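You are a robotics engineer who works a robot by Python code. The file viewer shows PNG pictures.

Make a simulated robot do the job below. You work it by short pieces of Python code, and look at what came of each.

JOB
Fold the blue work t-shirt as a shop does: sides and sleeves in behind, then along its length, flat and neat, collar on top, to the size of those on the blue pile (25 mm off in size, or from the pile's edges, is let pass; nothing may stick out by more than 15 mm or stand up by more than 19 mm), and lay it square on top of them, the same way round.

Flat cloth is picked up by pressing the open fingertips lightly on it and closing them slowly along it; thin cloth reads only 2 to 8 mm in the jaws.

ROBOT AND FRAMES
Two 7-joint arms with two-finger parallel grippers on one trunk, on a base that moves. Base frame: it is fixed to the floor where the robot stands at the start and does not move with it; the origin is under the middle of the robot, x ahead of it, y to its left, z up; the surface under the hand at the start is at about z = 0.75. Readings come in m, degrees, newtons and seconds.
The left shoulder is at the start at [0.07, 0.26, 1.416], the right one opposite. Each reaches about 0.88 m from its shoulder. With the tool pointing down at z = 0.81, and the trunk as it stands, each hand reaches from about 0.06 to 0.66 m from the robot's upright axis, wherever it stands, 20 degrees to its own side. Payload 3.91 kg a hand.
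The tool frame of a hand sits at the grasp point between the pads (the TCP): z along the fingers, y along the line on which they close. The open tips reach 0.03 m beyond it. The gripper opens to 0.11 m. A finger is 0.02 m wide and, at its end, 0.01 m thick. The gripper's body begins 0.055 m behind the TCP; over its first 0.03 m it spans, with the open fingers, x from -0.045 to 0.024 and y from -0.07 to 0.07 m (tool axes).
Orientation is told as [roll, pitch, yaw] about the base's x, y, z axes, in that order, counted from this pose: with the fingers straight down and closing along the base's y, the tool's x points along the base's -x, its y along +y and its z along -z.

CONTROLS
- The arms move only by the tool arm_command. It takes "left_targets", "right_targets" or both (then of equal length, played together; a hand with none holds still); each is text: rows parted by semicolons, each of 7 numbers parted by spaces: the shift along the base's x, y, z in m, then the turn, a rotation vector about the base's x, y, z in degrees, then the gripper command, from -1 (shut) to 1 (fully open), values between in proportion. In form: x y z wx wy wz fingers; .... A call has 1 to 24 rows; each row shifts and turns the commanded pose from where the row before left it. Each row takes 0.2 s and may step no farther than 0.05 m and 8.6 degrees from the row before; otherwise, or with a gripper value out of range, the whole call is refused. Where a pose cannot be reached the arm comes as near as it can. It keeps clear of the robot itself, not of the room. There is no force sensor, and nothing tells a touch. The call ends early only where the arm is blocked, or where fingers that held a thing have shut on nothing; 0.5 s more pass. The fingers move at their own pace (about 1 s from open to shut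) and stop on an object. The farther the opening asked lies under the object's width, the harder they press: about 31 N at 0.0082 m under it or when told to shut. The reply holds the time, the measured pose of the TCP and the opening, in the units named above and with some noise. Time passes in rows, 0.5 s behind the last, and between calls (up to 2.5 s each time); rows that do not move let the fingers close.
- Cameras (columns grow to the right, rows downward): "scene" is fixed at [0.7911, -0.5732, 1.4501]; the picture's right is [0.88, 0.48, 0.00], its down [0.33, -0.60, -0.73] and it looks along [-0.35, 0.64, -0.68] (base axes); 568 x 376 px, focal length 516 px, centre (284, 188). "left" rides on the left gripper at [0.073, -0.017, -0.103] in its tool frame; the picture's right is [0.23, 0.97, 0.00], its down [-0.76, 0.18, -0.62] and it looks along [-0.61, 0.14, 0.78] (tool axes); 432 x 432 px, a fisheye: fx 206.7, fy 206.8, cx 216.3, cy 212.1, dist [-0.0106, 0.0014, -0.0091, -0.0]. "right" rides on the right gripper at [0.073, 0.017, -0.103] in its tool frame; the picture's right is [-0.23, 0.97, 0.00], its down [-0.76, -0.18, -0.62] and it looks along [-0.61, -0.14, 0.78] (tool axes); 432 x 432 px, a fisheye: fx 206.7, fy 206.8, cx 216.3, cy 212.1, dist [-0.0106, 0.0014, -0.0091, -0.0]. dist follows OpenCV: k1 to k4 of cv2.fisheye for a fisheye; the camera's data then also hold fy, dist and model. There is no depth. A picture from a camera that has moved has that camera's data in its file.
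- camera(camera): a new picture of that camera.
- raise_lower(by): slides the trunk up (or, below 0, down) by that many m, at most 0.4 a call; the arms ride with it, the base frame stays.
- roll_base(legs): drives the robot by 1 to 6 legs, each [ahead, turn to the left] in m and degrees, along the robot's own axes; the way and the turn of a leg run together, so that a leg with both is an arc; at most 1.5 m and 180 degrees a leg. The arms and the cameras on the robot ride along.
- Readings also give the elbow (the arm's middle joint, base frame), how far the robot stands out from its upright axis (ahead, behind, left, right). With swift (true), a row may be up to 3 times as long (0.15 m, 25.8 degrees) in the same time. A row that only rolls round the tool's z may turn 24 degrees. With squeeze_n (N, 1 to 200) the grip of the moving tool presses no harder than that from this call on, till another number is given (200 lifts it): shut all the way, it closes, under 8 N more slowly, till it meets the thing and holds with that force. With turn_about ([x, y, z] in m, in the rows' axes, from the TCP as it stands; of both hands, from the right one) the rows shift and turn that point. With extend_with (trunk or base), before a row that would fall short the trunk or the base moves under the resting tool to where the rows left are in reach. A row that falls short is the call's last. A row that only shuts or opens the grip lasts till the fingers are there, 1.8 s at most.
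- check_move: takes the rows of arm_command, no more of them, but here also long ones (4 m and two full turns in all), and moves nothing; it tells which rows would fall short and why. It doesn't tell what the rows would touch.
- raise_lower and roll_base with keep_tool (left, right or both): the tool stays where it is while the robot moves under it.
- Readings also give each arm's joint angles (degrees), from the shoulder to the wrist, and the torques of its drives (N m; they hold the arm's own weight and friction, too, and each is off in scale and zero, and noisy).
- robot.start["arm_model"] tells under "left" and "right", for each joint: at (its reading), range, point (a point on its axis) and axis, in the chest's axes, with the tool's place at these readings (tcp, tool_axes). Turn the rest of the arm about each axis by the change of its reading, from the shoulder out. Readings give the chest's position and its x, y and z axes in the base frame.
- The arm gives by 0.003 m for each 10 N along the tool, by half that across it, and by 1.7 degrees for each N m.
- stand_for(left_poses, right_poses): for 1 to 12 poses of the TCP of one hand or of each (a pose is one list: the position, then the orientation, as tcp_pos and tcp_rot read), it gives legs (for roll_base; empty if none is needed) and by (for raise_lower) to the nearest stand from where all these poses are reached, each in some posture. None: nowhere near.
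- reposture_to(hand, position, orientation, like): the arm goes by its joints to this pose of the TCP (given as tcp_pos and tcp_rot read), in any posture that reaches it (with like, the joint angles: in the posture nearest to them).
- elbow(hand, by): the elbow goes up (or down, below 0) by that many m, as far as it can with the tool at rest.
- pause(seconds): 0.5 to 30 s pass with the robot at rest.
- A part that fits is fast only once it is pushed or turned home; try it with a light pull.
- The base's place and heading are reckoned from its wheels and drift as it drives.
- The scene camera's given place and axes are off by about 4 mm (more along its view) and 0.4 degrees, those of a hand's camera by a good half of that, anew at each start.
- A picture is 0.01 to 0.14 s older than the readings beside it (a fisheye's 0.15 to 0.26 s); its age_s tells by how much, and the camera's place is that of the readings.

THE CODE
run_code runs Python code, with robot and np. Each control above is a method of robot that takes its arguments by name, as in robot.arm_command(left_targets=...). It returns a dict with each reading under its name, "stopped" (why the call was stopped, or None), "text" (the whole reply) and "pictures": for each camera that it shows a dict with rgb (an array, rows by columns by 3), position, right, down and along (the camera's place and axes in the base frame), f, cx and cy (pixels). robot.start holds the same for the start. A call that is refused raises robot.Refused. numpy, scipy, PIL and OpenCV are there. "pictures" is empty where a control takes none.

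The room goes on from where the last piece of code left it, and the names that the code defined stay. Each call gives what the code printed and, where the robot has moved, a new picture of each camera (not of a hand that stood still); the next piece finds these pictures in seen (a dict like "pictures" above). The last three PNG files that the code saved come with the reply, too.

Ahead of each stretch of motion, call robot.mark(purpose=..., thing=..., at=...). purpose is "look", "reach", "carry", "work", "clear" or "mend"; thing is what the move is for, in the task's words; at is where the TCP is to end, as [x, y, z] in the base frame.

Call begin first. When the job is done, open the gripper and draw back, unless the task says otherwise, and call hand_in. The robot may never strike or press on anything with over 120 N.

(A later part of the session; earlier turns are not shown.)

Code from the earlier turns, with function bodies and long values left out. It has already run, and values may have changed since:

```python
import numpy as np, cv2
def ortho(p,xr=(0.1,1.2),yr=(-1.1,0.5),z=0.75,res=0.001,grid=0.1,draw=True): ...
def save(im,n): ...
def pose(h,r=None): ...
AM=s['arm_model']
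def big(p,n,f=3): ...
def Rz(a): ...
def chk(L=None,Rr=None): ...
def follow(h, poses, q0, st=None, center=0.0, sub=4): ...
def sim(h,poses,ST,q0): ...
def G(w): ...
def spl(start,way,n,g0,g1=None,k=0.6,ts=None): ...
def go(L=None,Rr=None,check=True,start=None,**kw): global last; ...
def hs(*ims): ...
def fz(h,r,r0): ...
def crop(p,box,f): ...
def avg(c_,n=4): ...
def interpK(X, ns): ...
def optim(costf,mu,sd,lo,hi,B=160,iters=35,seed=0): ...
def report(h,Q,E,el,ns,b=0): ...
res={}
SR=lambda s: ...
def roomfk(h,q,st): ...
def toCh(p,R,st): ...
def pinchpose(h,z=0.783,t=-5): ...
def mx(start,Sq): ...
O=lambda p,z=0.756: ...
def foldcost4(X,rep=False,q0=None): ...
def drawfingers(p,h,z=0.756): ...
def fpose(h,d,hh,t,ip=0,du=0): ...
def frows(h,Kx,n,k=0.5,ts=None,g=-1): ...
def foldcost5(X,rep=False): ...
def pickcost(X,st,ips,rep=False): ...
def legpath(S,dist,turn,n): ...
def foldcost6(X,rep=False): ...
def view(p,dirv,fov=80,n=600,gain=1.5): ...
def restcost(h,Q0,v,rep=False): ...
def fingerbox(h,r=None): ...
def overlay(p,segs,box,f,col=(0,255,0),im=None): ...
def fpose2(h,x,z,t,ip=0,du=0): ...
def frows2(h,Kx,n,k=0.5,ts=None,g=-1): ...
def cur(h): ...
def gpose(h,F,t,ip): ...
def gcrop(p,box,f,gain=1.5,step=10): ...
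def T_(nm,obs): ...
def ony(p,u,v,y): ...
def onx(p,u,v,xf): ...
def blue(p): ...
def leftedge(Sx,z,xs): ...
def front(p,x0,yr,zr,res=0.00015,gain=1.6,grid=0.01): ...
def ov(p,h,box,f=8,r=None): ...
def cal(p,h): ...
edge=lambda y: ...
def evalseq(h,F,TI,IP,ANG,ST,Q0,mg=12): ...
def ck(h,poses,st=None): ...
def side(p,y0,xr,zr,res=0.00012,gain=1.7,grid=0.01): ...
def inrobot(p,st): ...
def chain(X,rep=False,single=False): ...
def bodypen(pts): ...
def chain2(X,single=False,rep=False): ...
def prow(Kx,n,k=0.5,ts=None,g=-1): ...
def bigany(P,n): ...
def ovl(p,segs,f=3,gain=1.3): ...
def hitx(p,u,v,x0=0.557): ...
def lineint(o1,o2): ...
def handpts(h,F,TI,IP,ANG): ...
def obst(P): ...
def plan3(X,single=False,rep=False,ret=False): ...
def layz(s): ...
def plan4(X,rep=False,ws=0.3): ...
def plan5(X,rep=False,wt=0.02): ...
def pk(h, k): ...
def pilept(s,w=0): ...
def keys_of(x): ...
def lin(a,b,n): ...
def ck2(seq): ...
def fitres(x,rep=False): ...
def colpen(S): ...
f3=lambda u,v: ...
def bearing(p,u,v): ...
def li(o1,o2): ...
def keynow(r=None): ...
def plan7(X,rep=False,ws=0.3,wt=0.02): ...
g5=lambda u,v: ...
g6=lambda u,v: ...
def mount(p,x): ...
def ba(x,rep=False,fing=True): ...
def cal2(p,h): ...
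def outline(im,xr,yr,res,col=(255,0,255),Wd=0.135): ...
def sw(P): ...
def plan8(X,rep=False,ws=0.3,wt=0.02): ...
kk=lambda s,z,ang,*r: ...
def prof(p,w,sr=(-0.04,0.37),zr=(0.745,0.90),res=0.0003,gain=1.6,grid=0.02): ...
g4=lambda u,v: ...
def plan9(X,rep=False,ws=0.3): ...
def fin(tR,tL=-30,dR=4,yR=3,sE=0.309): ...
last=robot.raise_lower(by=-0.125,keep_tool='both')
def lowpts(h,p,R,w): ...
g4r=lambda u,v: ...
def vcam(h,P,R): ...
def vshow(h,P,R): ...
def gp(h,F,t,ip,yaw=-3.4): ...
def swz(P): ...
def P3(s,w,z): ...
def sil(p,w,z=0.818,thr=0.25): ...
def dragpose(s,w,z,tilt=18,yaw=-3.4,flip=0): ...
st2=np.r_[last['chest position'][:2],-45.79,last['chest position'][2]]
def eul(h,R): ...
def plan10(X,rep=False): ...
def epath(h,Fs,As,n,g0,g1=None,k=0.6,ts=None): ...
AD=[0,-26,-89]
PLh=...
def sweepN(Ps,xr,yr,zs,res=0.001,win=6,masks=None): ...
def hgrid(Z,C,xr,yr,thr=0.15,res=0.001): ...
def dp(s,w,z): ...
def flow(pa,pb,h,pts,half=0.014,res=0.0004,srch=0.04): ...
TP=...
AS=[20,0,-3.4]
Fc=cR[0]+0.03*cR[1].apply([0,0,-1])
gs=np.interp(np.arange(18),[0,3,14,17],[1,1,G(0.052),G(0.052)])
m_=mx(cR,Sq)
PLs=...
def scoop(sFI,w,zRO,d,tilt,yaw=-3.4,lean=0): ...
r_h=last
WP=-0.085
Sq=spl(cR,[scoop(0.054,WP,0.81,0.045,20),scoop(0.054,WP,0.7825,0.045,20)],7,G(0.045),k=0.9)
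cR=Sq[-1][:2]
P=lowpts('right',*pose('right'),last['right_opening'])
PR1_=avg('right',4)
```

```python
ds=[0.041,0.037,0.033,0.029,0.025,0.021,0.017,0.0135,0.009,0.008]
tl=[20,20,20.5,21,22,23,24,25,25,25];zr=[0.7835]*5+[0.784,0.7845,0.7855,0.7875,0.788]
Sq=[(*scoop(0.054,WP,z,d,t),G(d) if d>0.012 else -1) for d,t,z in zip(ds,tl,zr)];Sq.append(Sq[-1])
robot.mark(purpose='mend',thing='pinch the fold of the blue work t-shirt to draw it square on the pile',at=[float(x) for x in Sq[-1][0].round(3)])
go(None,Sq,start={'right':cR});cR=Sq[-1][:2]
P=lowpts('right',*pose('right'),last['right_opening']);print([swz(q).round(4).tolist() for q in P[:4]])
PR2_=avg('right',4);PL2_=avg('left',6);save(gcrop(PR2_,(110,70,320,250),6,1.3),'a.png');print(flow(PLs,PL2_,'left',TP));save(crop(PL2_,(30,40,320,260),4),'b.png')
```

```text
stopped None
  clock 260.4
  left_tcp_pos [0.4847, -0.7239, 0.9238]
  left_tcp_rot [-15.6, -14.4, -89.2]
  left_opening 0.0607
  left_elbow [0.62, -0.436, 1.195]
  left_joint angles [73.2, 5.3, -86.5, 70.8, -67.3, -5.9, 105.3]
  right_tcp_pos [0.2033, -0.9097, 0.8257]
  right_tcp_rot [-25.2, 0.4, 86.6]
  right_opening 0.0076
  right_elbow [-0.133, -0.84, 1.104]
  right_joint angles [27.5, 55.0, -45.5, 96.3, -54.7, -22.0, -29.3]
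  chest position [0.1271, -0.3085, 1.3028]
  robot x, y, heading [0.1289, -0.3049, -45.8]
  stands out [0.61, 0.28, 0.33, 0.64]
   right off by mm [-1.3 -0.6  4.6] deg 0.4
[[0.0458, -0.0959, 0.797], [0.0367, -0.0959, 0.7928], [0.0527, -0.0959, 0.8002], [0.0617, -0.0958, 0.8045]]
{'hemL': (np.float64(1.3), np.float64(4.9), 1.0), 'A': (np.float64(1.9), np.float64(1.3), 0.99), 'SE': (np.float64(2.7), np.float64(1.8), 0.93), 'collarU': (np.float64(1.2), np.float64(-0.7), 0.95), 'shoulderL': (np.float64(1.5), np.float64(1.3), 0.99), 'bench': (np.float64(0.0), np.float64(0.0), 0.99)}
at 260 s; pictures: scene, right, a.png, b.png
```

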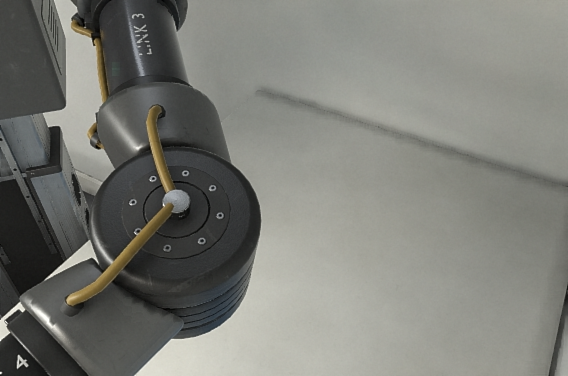

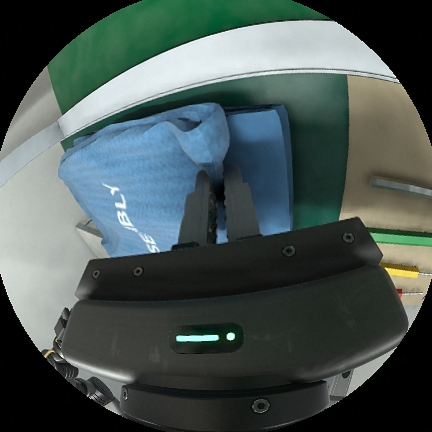

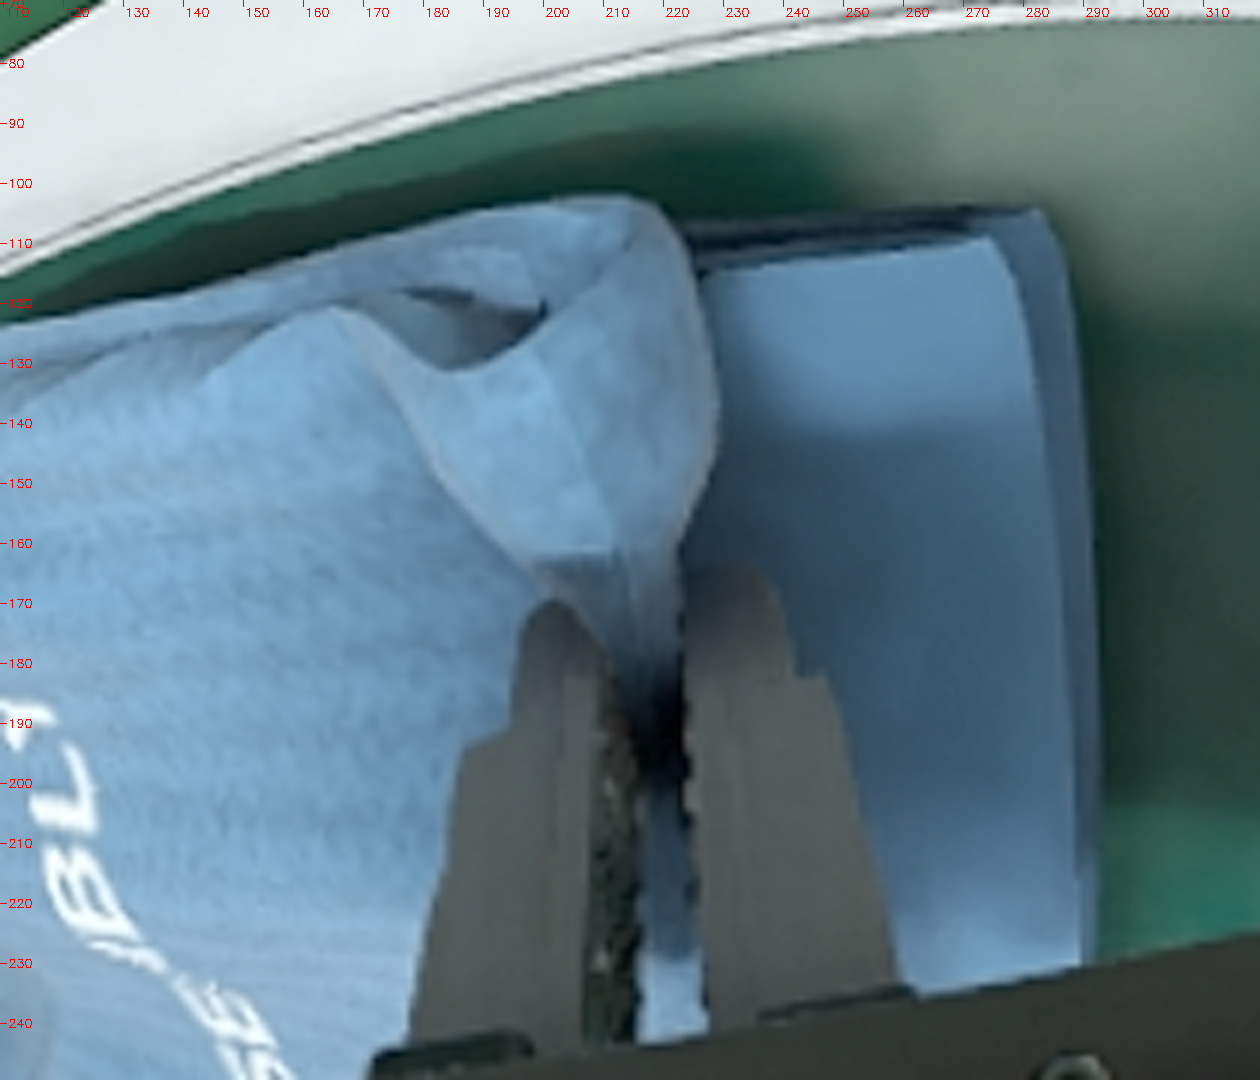

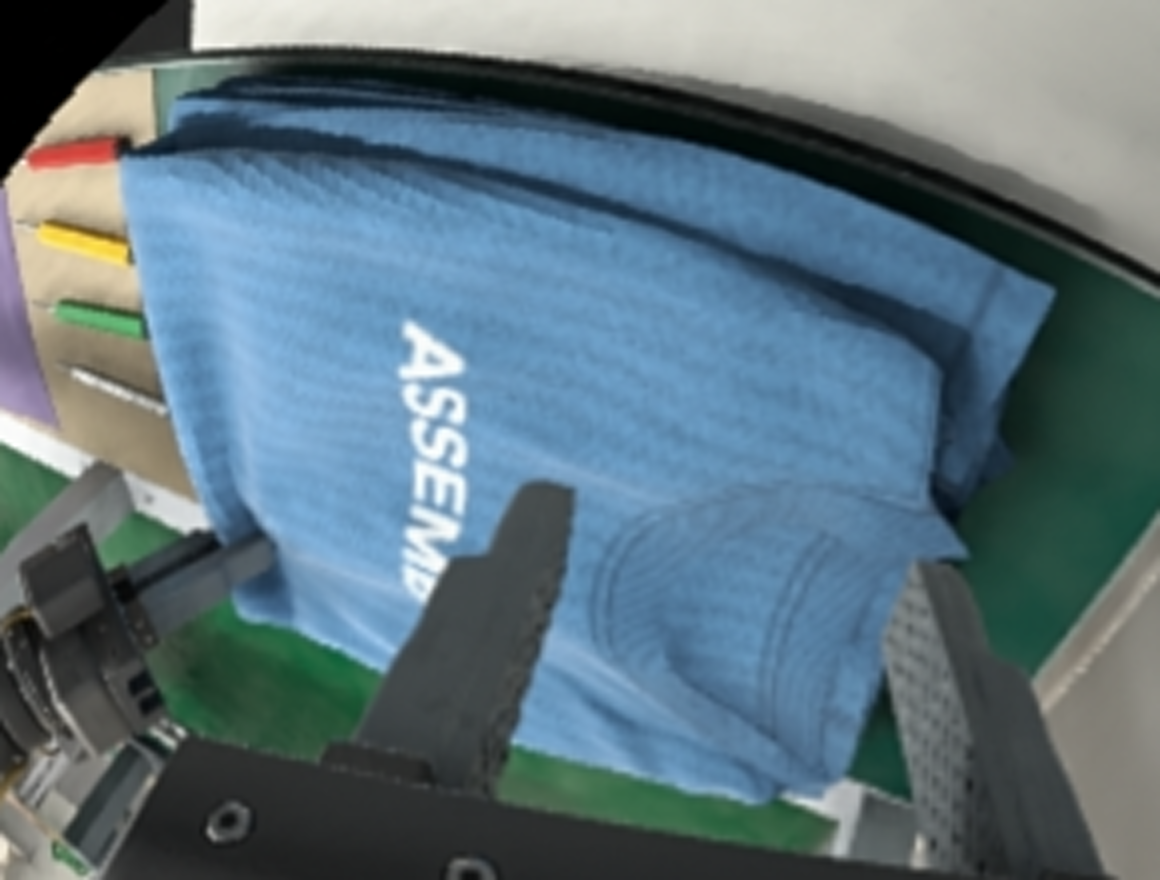

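```python
Sq=spl(cR,[scoop(0.053,WP,0.797,0.008,26),scoop(0.034,WP,0.798,0.008,30)],7,-1,k=0.6)
robot.mark(purpose='mend',thing='draw the blue work t-shirt square on the pile',at=[float(x) for x in Sq[-1][0].round(3)])
go(None,Sq,start={'right':cR});cR=Sq[-1][:2]
PR3_=avg('right',4);PL3_=avg('left',6);TP['collarR']=(0.335,-0.075,0.806);print(flow(PLs,PL3_,'left',TP))
save(hs(crop(PR2_,(40,60,320,260),3),crop(PR3_,(40,60,320,260),3)),'a.png')
xr,yr=(0.13,0.57),(-1.02,-0.65)
save(hs(*[outline(ortho(cal2(p,h),xr,yr,0.803,0.0005,0.05),xr,yr,0.0005) for p,h in ((PL3_,'left'),(PR3_,'right'))]),'c.png');save(crop(PL3_,(30,40,320,260),4),'b.png')
```

```text
stopped None
  clock 262.2
  left_tcp_pos [0.4853, -0.7249, 0.9233]
  left_tcp_rot [-15.7, -14.3, -89.2]
  left_opening 0.0607
  left_elbow [0.62, -0.436, 1.195]
  left_joint angles [73.2, 5.3, -86.5, 70.8, -67.4, -5.9, 105.3]
  right_tcp_pos [0.1824, -0.9079, 0.8305]
  right_tcp_rot [-29.9, -0.2, 86.6]
  right_opening 0.0073
  right_elbow [-0.168, -0.831, 1.116]
  right_joint angles [21.4, 59.7, -43.1, 99.5, -47.1, -17.2, -32.0]
  chest position [0.1279, -0.3099, 1.3028]
  robot x, y, heading [0.1289, -0.3049, -45.8]
  stands out [0.62, 0.28, 0.33, 0.66]
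   right off by mm [-0.1 -0.1 -0.5] deg 0.2
{'hemL': (np.float64(-3.2), np.float64(-0.2), 0.99), 'A': (np.float64(-5.4), np.float64(-3.1), 0.99), 'SE': (np.float64(-6.2), np.float64(-2.8), 0.9), 'collarU': (np.float64(-9.7), np.float64(-12.2), 0.88), 'shoulderL': (np.float64(-4.1), np.float64(-11.5), 0.96), 'bench': (np.float64(0.0), np.float64(0.0), 1.0), 'collarR': (np.float64(-11.9), np.float64(-8.7), 0.94)}
at 263 s; pictures: scene, right, a.png, c.png, b.png
```

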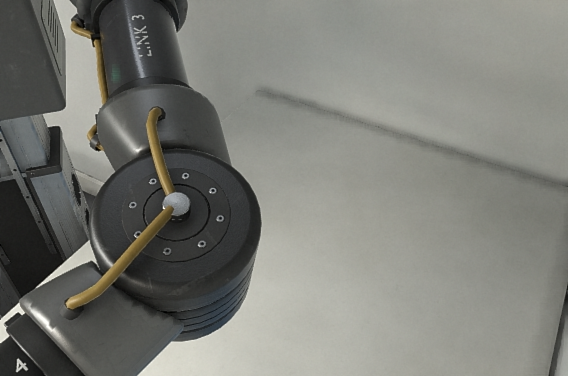

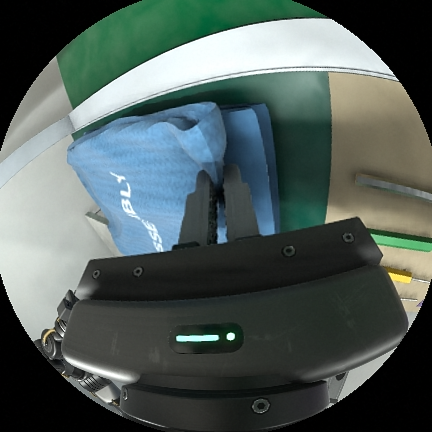

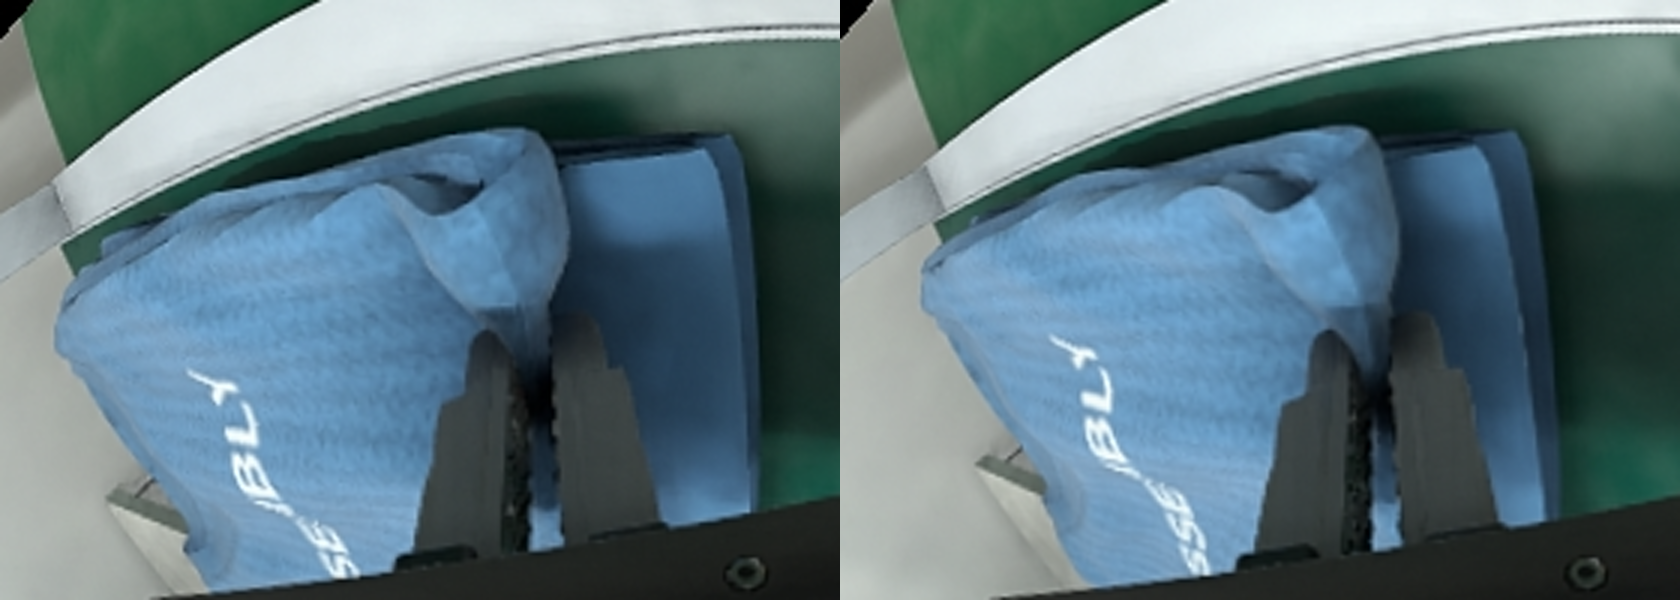

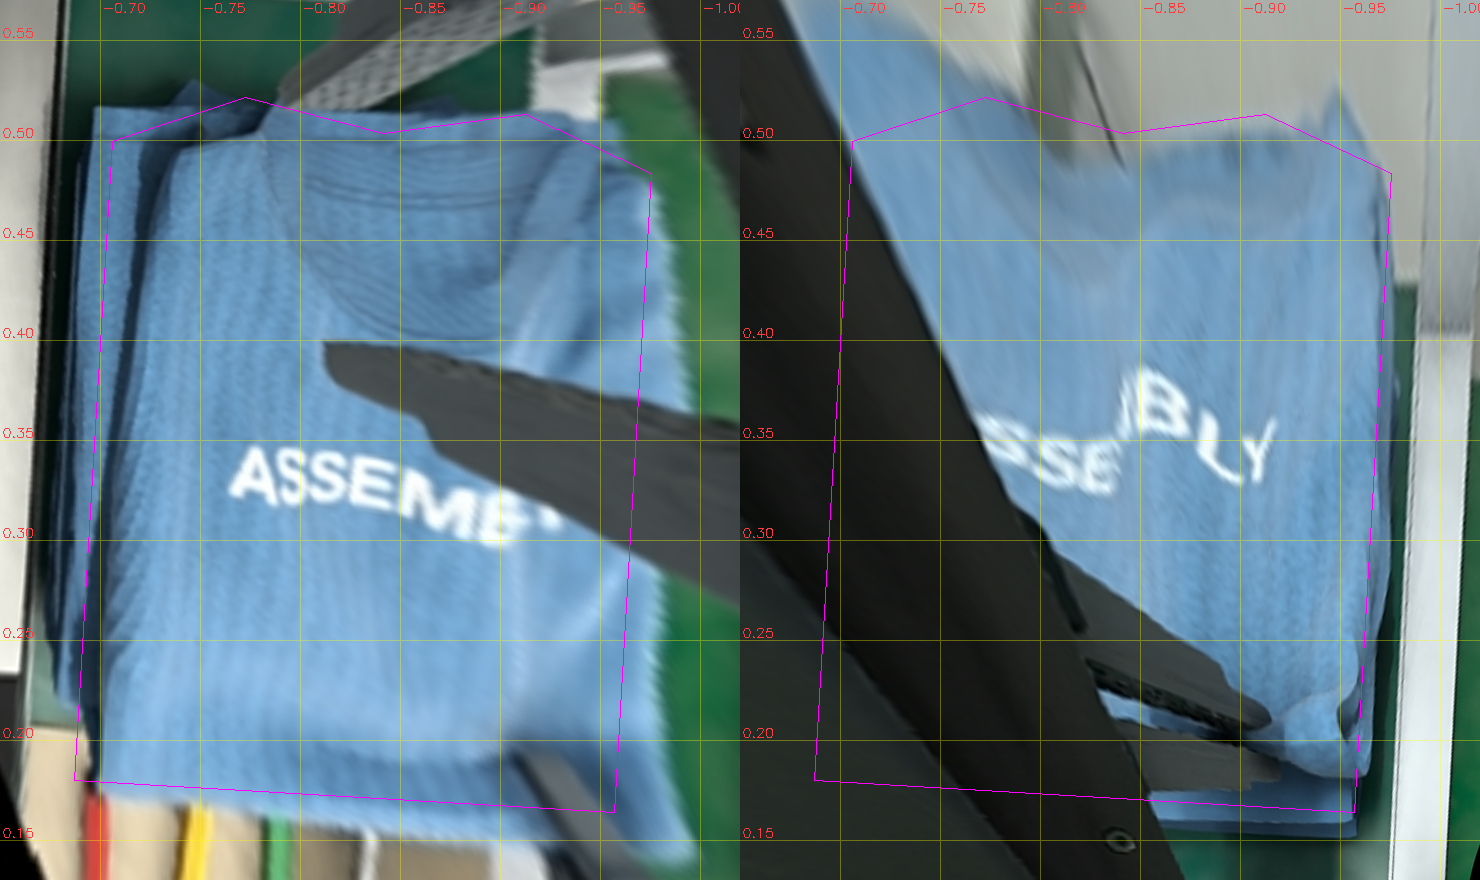

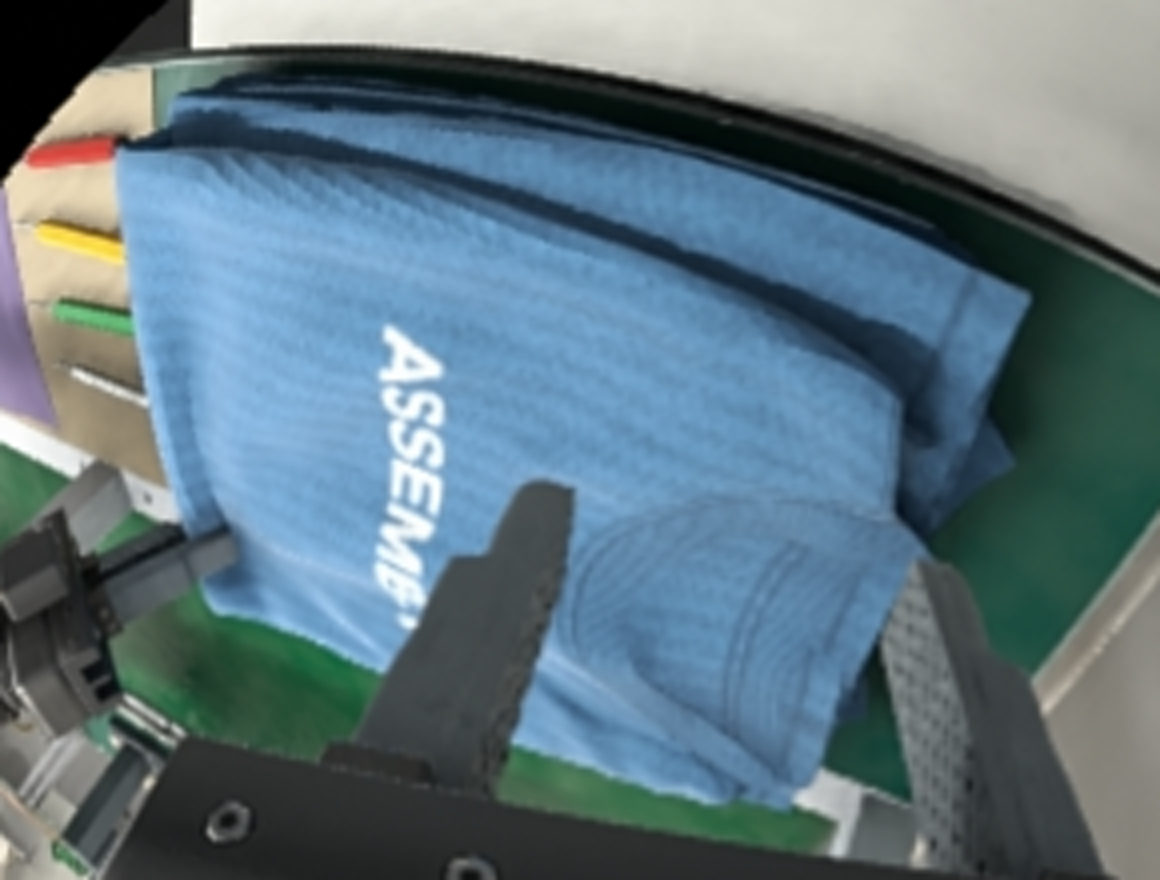

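```python
Sq=spl(cR,[scoop(0.018,WP-0.001,0.798,0.008,33)],5,-1,k=0.6)
go(None,Sq,start={'right':cR});cR=Sq[-1][:2]
PR4_=avg('right',4);PL4_=avg('left',6);print(flow(PLs,PL4_,'left',TP))
save(hs(crop(PR3_,(40,60,320,260),3),crop(PR4_,(40,60,320,260),3)),'a.png')
xr,yr=(0.13,0.57),(-1.02,-0.65)
save(hs(*[outline(ortho(cal2(p,h),xr,yr,z,0.0005,0.05),xr,yr,0.0005) for p,h,z in ((PLs,'left',0.795),(PL4_,'left',0.795))]),'c.png');save(crop(PL4_,(30,40,320,260),4),'b.png')
```

```text
stopped None
  clock 264.4
  left_tcp_pos [0.4854, -0.7249, 0.9231]
  left_tcp_rot [-15.7, -14.3, -89.2]
  left_opening 0.0607
  left_elbow [0.62, -0.436, 1.195]
  left_joint angles [73.2, 5.3, -86.5, 70.8, -67.4, -5.9, 105.3]
  right_tcp_pos [0.1654, -0.9077, 0.8301]
  right_tcp_rot [-32.6, 0.2, 86.7]
  right_opening 0.0073
  right_elbow [-0.189, -0.824, 1.125]
  right_joint angles [16.7, 62.6, -41.9, 100.7, -41.3, -14.0, -34.7]
  chest position [0.1281, -0.3099, 1.3028]
  robot x, y, heading [0.1289, -0.3049, -45.8]
  stands out [0.62, 0.28, 0.33, 0.67]
   right off by mm [ 0.2  0.  -0.7] deg 0.5
{'hemL': (np.float64(-11.4), np.float64(-10.3), 0.96), 'A': (np.float64(-16.3), np.float64(-8.6), 0.99), 'SE': (np.float64(-18.0), np.float64(-7.9), 0.86), 'collarU': (np.float64(-10.3), np.float64(-9.0), 0.79), 'shoulderL': (np.float64(-13.9), np.float64(-22.1), 0.94), 'bench': (np.float64(0.0), np.float64(0.0), 1.0), 'collarR': (np.float64(-25.7), np.float64(-19.2), 0.91)}
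at 265 s; pictures: scene, right, a.png, c.png, b.png
```

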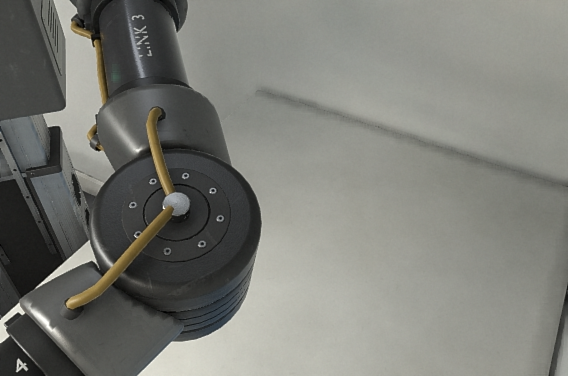

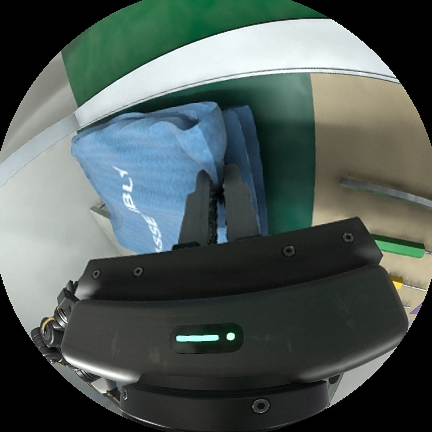

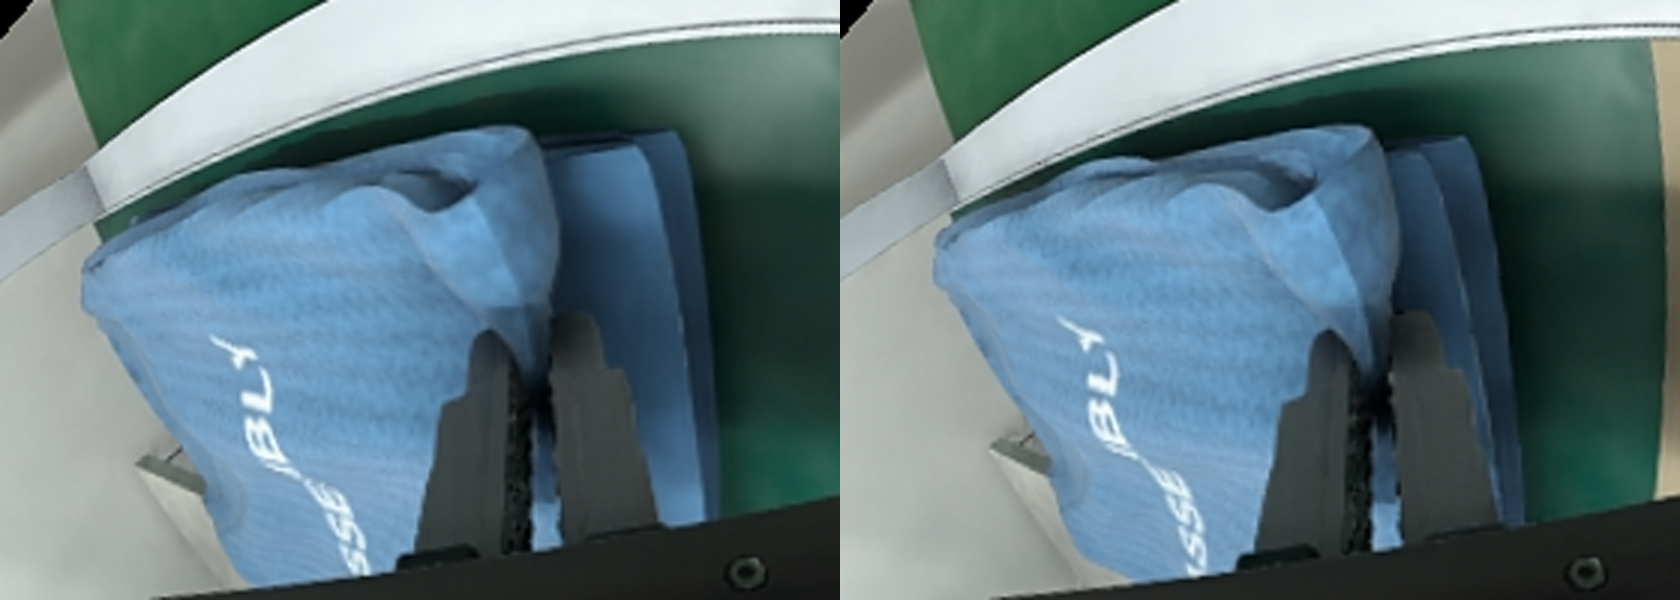

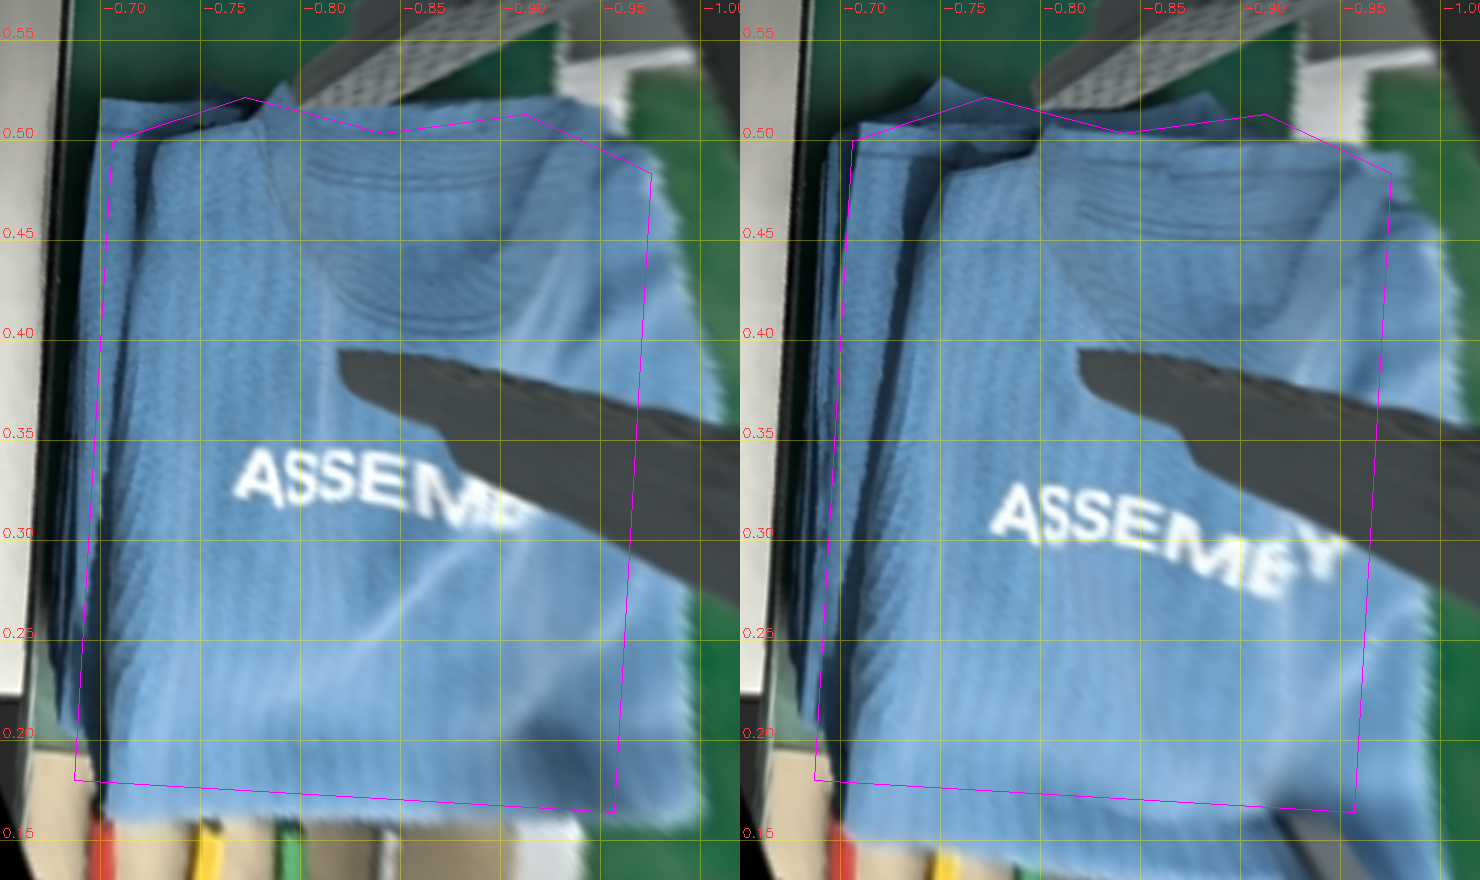

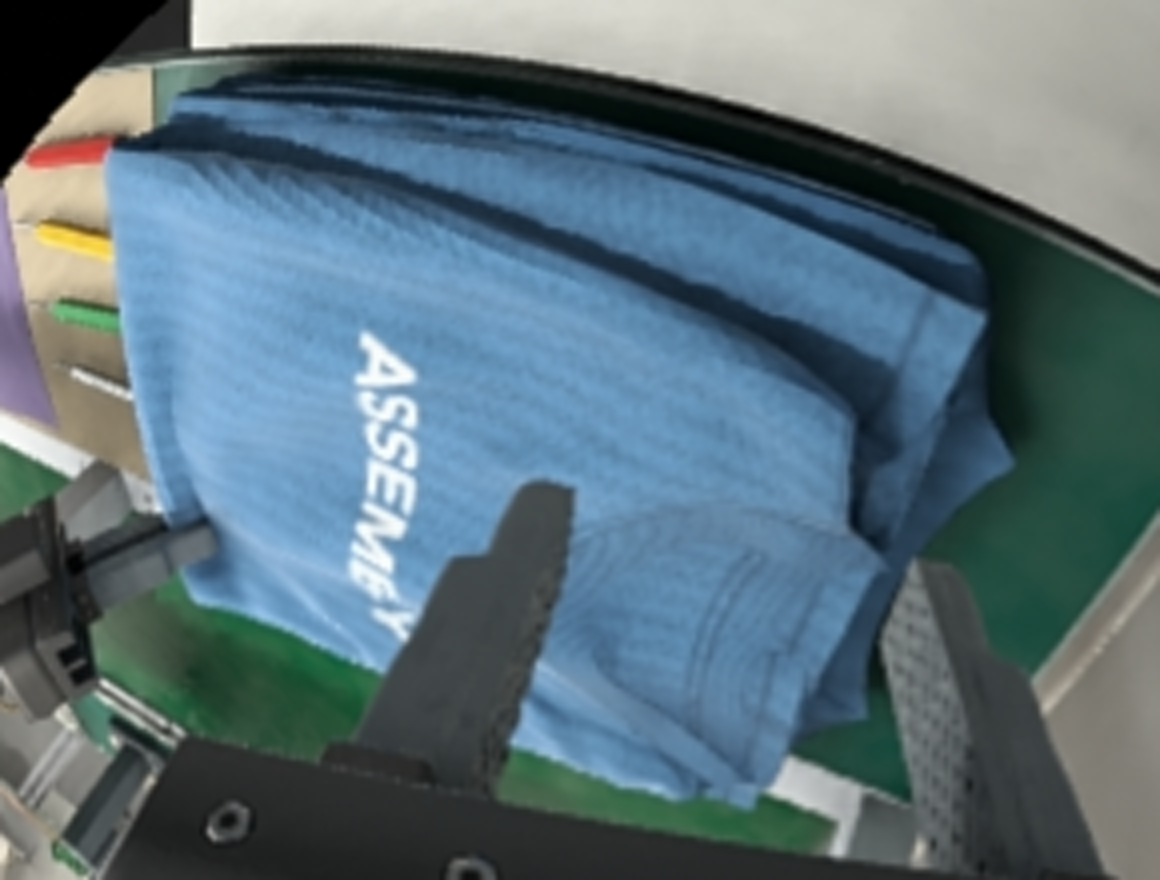

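```python
rel=[(*scoop(0.018,WP-0.001,z,d,33),G(d)) for z,d in ((0.7935,0.016),(0.7875,0.026),(0.783,0.036))]
rel.append((rel[-1][0]+[0,0,0.004],rel[-1][1],G(0.04)))
Fa=rel[-1][0]+0.03*rel[-1][1].apply([0,0,-1]);print(swz(Fa).round(3),[swz(lowpts('right',p,R,0.11*(g+1)/2)[1]).round(3).tolist() for p,R,g in rel])
for lean,tE in ((14,3),(18,0),(22,0)):
    Sq=rel+epath('right',[Fa,Fa+[-0.004,0,0.04],P3(0.14,-0.095,0.885),P3(0.285,-0.112,0.862)],[[33,0,-3.4],[32,1,-3.4],[24,10,-3.4],[tE,lean,-3.4]],15,G(0.045),ts=[0,0.05,0.19,0.34],k=0.6)
    Sq+=epath('right',[P3(0.285,-0.112,0.862),P3(0.29,-0.112,0.80),P3(0.315,-0.10,0.815)],[[tE,lean,-3.4],[-5,lean,-3.4],[3,lean,-3.4]],6,-1,k=0)
    o=follow('right',[s[:2] for s in Sq],last['right_joint angles'],st2);lo_,hi_=np.array(AM['right']['range']).T;print(lean,mx(cR,Sq))
    for k in (3,6,9,12,14,16,18,21,24): q=o[k][0];print('   ',k,swz(Sq[k][0]).round(2),q.round().astype(int),int(min((q-lo_).min(),(hi_-q).min())),round(o[k][1]*1e3),(Rz(st2[2]).apply(o[k][3][3])+st2[[0,1,3]]).round(2))
```

```text
[ 0.003 -0.086  0.802] [[-0.004, -0.096, 0.794], [-0.012, -0.096, 0.788], [-0.021, -0.096, 0.783], [-0.022, -0.096, 0.786]]
14 (np.float64(0.04), np.float64(4.4))
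    3 [-0.01 -0.09  0.83] [ 15  64 -42 101 -39 -12 -35] 43 0 [-0.2  -0.82  1.13]
    6 [-0.02 -0.09  0.87] [ 16  68 -40 107 -43 -15 -29] 36 0 [-0.21 -0.83  1.15]
    9 [ 0.05 -0.09  0.9 ] [ 30  59 -42 110 -59 -27 -18] 24 0 [-0.15 -0.85  1.13]
    12 [ 0.15 -0.09  0.91] [ 48  41 -49  96 -77 -40  -8] 7 0 [-0.01 -0.87  1.11]
    14 [ 0.21 -0.1   0.91] [ 56  30 -54  80 -82 -43  -9] 2 0 [ 0.08 -0.87  1.13]
    16 [ 0.25 -0.1   0.9 ] [ 63  19 -59  60 -81 -44 -15] 3 0 [ 0.15 -0.85  1.15]
    18 [ 0.28 -0.1   0.89] [ 67  10 -63  40 -76 -43 -25] 7 0 [ 0.21 -0.82  1.17]
    21 [ 0.29 -0.1   0.83] [ 66  -4 -45   5 -45 -55 -69] 2 0 [ 0.27 -0.76  1.17]
    24 [ 0.31 -0.09  0.84] [ 68  -1 -71  17 -61 -34 -37] 15 0 [ 0.26 -0.77  1.17]
18 (np.float64(0.04), np.float64(4.4))
    3 [-0.01 -0.09  0.83] [ 15  64 -42 101 -39 -12 -35] 43 0 [-0.2  -0.82  1.13]
    6 [-0.02 -0.09  0.87] [ 16  68 -40 107 -43 -15 -29] 36 0 [-0.21 -0.83  1.15]
    9 [ 0.05 -0.09  0.9 ] [ 30  59 -42 109 -59 -27 -18] 24 0 [-0.15 -0.85  1.13]
    12 [ 0.15 -0.09  0.91] [ 48  41 -49  96 -77 -40  -8] 7 0 [-0.01 -0.87  1.11]
    14 [ 0.21 -0.1   0.91] [ 57  29 -55  80 -83 -45  -7] 1 0 [ 0.08 -0.87  1.13]
    16 [ 0.26 -0.1   0.9 ] [ 65  18 -64  59 -81 -45 -12] 2 0 [ 0.16 -0.85  1.16]
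    18 [ 0.28 -0.1   0.89] [ 69   8 -69  38 -76 -44 -22] 7 0 [ 0.22 -0.81  1.18]
    21 [ 0.29 -0.1   0.83] [ 67  -5 -59   4 -51 -47 -57] 1 0 [ 0.28 -0.75  1.17]
    24 [ 0.31 -0.09  0.84] [ 72  -1 -98  25 -62 -18 -16] 21 0 [ 0.27 -0.77  1.18]
22 (np.float64(0.04), np.float64(4.6))
    3 [-0.01 -0.09  0.83] [ 15  64 -42 101 -39 -12 -35] 43 0 [-0.2  -0.82  1.13]
    6 [-0.02 -0.09  0.87] [ 16  68 -40 107 -43 -15 -29] 36 0 [-0.21 -0.83  1.15]
    9 [ 0.05 -0.09  0.9 ] [ 30  59 -42 109 -59 -27 -18] 24 0 [-0.15 -0.85  1.13]
    12 [ 0.15 -0.09  0.91] [ 48  41 -50  97 -77 -41  -8] 7 0 [-0.01 -0.87  1.11]
    14 [ 0.21 -0.09  0.91] [ 56  29 -56  81 -83 -47  -6] 1 0 [ 0.08 -0.86  1.13]
    16 [ 0.26 -0.1   0.9 ] [ 64  18 -65  61 -81 -48 -10] 2 0 [ 0.16 -0.84  1.15]
    18 [ 0.28 -0.1   0.89] [ 68   8 -70  42 -76 -48 -19] 7 0 [ 0.22 -0.81  1.17]
    21 [ 0.29 -0.1   0.83] [ 66  -5 -71  10 -57 -43 -44] 8 0 [ 0.28 -0.75  1.16]
    24 [ 0.31 -0.09  0.84] [ 67   3 -78  31 -62 -40 -25] 22 0 [ 0.24 -0.78  1.16]
at 265 s; pictures: none, as the robot has not moved
```

```python
qa=follow('right',[s[:2] for s in rel],last['right_joint angles'],st2)[-1][0]
def plan11(X,rep=False):
    B=len(X);o=np.ones(B);ST=np.tile(st2,(B,1))
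    F=np.array([np.tile(Fa,(B,1)),np.tile(Fa+[0,0,0.04],(B,1)),X[:,0:3],X[:,6:9],np.tile(P3(0.28,-0.105,0.86),(B,1)),np.tile(P3(0.283,-0.105,0.802),(B,1))])
    A=np.array([np.tile([33,0,-3.4],(B,1)),np.tile([32,2,-3.4],(B,1)),X[:,3:6],X[:,9:12],np.tile([6,20,-3.4],(B,1)),np.tile([3,20,-3.4],(B,1))]);ns=[2,6,6,6,3]
    Fi,Ai=interpK(F,ns),interpK(A,ns)
    c,Q,E,el=evalseq('right',Fi,Ai[...,0],Ai[...,1],Ai[...,2],np.array([ST]*len(Fi)),np.tile(qa,(B,1)),mg=10)
    dpost=np.hypot(np.maximum(0,np.abs(el[...,0]+0.015)-0.018),el[...,1]+0.967).min(0);sing=np.maximum(0,np.abs(Q[...,5])-74).max(0)
    tot=c+0.3*sing**2+(400*np.maximum(0,0.145-dpost))**2+150*np.linalg.norm(np.diff(F,axis=0),axis=2).sum(0)+0.004*(np.diff(A,axis=0)**2).sum((0,2))
    if rep: print(X[0].round(3),'cost',c.round(1),'elbow to post',dpost.round(3),'max j6',np.abs(Q[...,5]).max().round());report('right',Q,E,el,ns)
    return tot
mu=[0.26,-0.89,0.87,32,15,-3, 0.37,-0.90,0.87,22,22,-3];sd=[0.02,0.02,0.01,8,6,8]*2
r_=optim(plan11,mu,sd,[0.18,-0.95,0.865,-10,-10,-40]*2,[0.46,-0.82,0.92,60,40,30]*2,B=200,iters=40);res['p11']=r_;plan11(r_[1][None],True)
x=r_[1]
Sq=rel+epath('right',[Fa,Fa+[0,0,0.04],x[0:3],x[6:9],P3(0.28,-0.105,0.862)],[[33,0,-3.4],[32,2,-3.4],x[3:6],x[9:12],[6,20,-3.4]],18,G(0.045),ts=[0,0.06,0.17,0.28,0.39],k=0.5)
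print(mx(cR,Sq));o=sim('right',[s[:2] for s in Sq],st2,last['right_joint angles']);print(chk(None,[s[:2] for s in Sq])['text'][:200])
```

```text
[ 0.364 -0.929  0.865 39.218 20.753 -6.306  0.43  -0.94   0.865 24.978 27.545 -8.371] cost [6.1] elbow to post [0.145] max j6 74.0
   r 0 [ 15  64 -42 101 -39 -12 -35] m 43 e 0 el [-0.2  -0.82  1.13]
   r 1 [ 16  67 -40 108 -43 -16 -29] m 35 e 0 el [-0.21 -0.83  1.15]
   r 2 [ 29  41 -45 102 -33 -52 -35] m 35 e 0 el [-0.06 -0.82  1.05]
   r 3 [ 42  23 -45  84 -51 -71 -30] m 32 e 0 el [ 0.07 -0.81  1.05]
   r 4 [ 52  10 -33  56 -75 -74 -36] m 9 e 0 el [ 0.17 -0.8   1.09]
   r 5 [ 52   9 -44  46 -57 -67 -48] m 9 e 0 el [ 0.18 -0.79  1.09]
(np.float64(0.061), np.float64(6.5))
r [ 0.16 -0.91  0.83] -45 [ 16  63 -42 100 -40 -13 -35] err 0 margin 44 el [-0.19 -0.82  1.13] rel [ 0.14 -0.59 -0.18]
r [ 0.16 -0.91  0.83] -45 [ 15  63 -42 100 -40 -13 -36] err 0 margin 44 el [-0.19 -0.82  1.13] rel [ 0.14 -0.59 -0.18]
r [ 0.15 -0.91  0.82] -45 [ 14  64 -42 100 -39 -12 -36] err 0 margin 44 el [-0.2  -0.82  1.13] rel [ 0.14 -0.59 -0.17]
r [ 0.15 -0.91  0.83] -45 [ 15  64 -42 101 -39 -12 -35] err 0 margin 43 el [-0.2  -0.82  1.13] rel [ 0.14 -0.59 -0.17]
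r [ 0.15 -0.91  0.84] -45 [ 15  65 -41 102 -41 -13 -34] err 0 margin 42 el [-0.2  -0.82  1.14] rel [ 0.14 -0.59 -0.17]
r [ 0.15 -0.91  0.85] -45 [ 16  66 -41 105 -42 -14 -32] err 0 margin 39 el [-0.2  -0.83  1.14] rel [ 0.14 -0.6  -0.16]
r [ 0.15 -0.91  0.86] -45 [ 16  67 -40 107 -43 -16 -30] err 0 margin 37 el [-0.2  -0.83  1.15] rel [ 0.14 -0.6  -0.15]
r [ 0.16 -0.91  0.87] -45 [ 17  67 -40 109 -43 -17 -28] err 0 margin 35 el [-0.21 -0.83  1.15] rel [ 0.14 -0.6  -0.15]
r [ 0.19 -0.91  0.88] -45 [ 19  64 -40 110 -43 -24 -27] err 0 margin 34 el [-0.19 -0.83  1.14] rel [ 0.15 -0.59 -0.17]
r [ 0.24 -0.91  0.88] -45 [ 23  57 -41 110 -43 -34 -26] err 0 margin 34 el [-0.15 -0.83  1.1 ] rel [ 0.18 -0.56 -0.2 ]
r [ 0.3  -0.91  0.89] -45 [ 27  48 -43 106 -39 -45 -29] err 0 margin 38 el [-0.1  -0.83  1.07] rel [ 0.21 -0.53 -0.23]
r [ 0.35 -0.92  0.89] -45 [ 29  41 -45 103 -33 -52 -35] err 0 margin 41 el [-0.06 -0.82  1.05] rel [ 0.24 -0.49 -0.25]
r [ 0.37 -0.92  0.89] -45 [ 32  37 -47  99 -32 -57 -36] err 0 margin 45 el [-0.03 -0.82  1.05] rel [ 0.25 -0.47 -0.26]
r [ 0.39 -0.92  0.89] -45 [ 35  32 -47  95 -35 -62 -36] err 0 margin 49 el [ 0.   -0.82  1.04] rel [ 0.28 -0.44 -0.26]
r [ 0.41 -0.92  0.89] -45 [ 38  28 -46  91 -41 -68 -35] err 0 margin 43 el [ 0.04 -0.81  1.04] rel [ 0.3  -0.42 -0.26]
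r [ 0.42 -0.92  0.89] -45 [ 40  23 -43  86 -48 -71 -34] err 0 margin 36 el [ 0.07 -0.81  1.04] rel [ 0.31 -0.39 -0.26]
r [ 0.43 -0.93  0.89] -45 [ 41  20 -40  81 -53 -74 -35] err 0 margin 31 el [ 0.09 -0.8   1.04] rel [ 0.32 -0.37 -0.26]
r [ 0.43 -0.93  0.89] -45 [ 42  17 -36  77 -59 -76 -36] err 0 margin 25 el [ 0.11 -0.79  1.05] rel [ 0.34 -0.35 -0.26]
r [ 0.44 -0.93  0.89] -45 [ 44  14 -33  72 -64 -77 -38] err 0 margin 20 el [ 0.13 -0.79  1.05] rel [ 0.35 -0.33 -0.25]
r [ 0.44 -0.93  0.89] -45 [ 46  12 -30  67 -68 -78 -39] err 0 margin 16 el [ 0.15 -0.79  1.06] rel [ 0.36 -0.32 -0.24]
r [ 0.44 -0.93  0.89] -45 [ 48  10 -28  62 -70 -79 -41] err 0 margin 14 el [ 0.16 -0.79  1.07] rel [ 0.37 -0.31 -0.23]
r [ 0.44 -0.93  0.89] -45 [ 50   9 -27  57 -72 -79 -42] err 0 margin 12 el [ 0.17 -0.79  1.08] rel [ 0.37 -0.3  -0.22]
every row is in reach
at 268 s; pictures: scene
```

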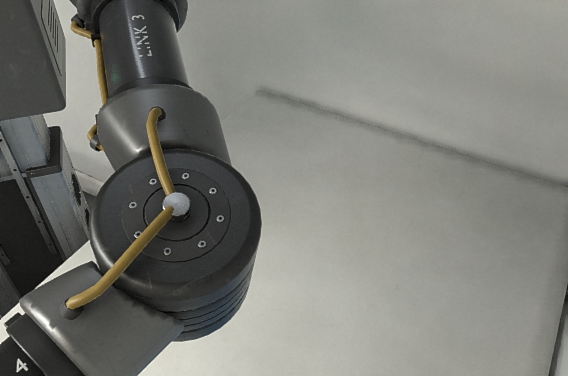

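```python
Sq=rel+epath('right',[Fa,Fa+[0.004,0,0.05]],[[33,0,-3.4],[32,2,-3.4]],4,G(0.04),G(0.045))
robot.mark(purpose='clear',thing='the fold of the blue work t-shirt',at=[float(v) for v in Sq[-1][0].round(3)])
go(None,Sq,start={'right':cR});cR=Sq[-1][:2]
PR5_=avg('right',6);PL5_=avg('left',6);print(flow(PL4_,PL5_,'left',{'hemL':(0.327,0.128,0.795),'A':(0.15,0.06,0.814),'shoulderL':(0.30,0.092,0.81)}))
xr,yr=(0.13,0.57),(-1.02,-0.65)
save(hs(*[outline(ortho(cal2(p,h),xr,yr,0.803,0.0005,0.05),xr,yr,0.0005) for p,h in ((PL5_,'left'),(PR5_,'right'))]),'c.png');big(PR5_,'b.png',3)
```

```text
stopped None
  clock 269.9
  left_tcp_pos [0.4854, -0.7249, 0.923]
  left_tcp_rot [-15.7, -14.3, -89.2]
  left_opening 0.0607
  left_elbow [0.62, -0.436, 1.195]
  left_joint angles [73.2, 5.3, -86.5, 70.8, -67.4, -5.9, 105.3]
  right_tcp_pos [0.1576, -0.9062, 0.8773]
  right_tcp_rot [-31.8, 1.7, 85.7]
  right_opening 0.0446
  right_elbow [-0.204, -0.832, 1.155]
  right_joint angles [17.8, 67.6, -39.8, 109.3, -44.9, -16.9, -27.0]
  chest position [0.1281, -0.31, 1.3028]
  robot x, y, heading [0.1289, -0.3049, -45.8]
  stands out [0.62, 0.28, 0.33, 0.68]
   right off by mm [-0.4 -0.2 -0.4] deg 0.3
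{'hemL': (np.float64(-0.4), np.float64(-0.0), 1.0), 'A': (np.float64(0.8), np.float64(0.8), 1.0), 'shoulderL': (np.float64(-0.0), np.float64(0.4), 1.0)}
at 270 s; pictures: scene, right, c.png, b.png
```

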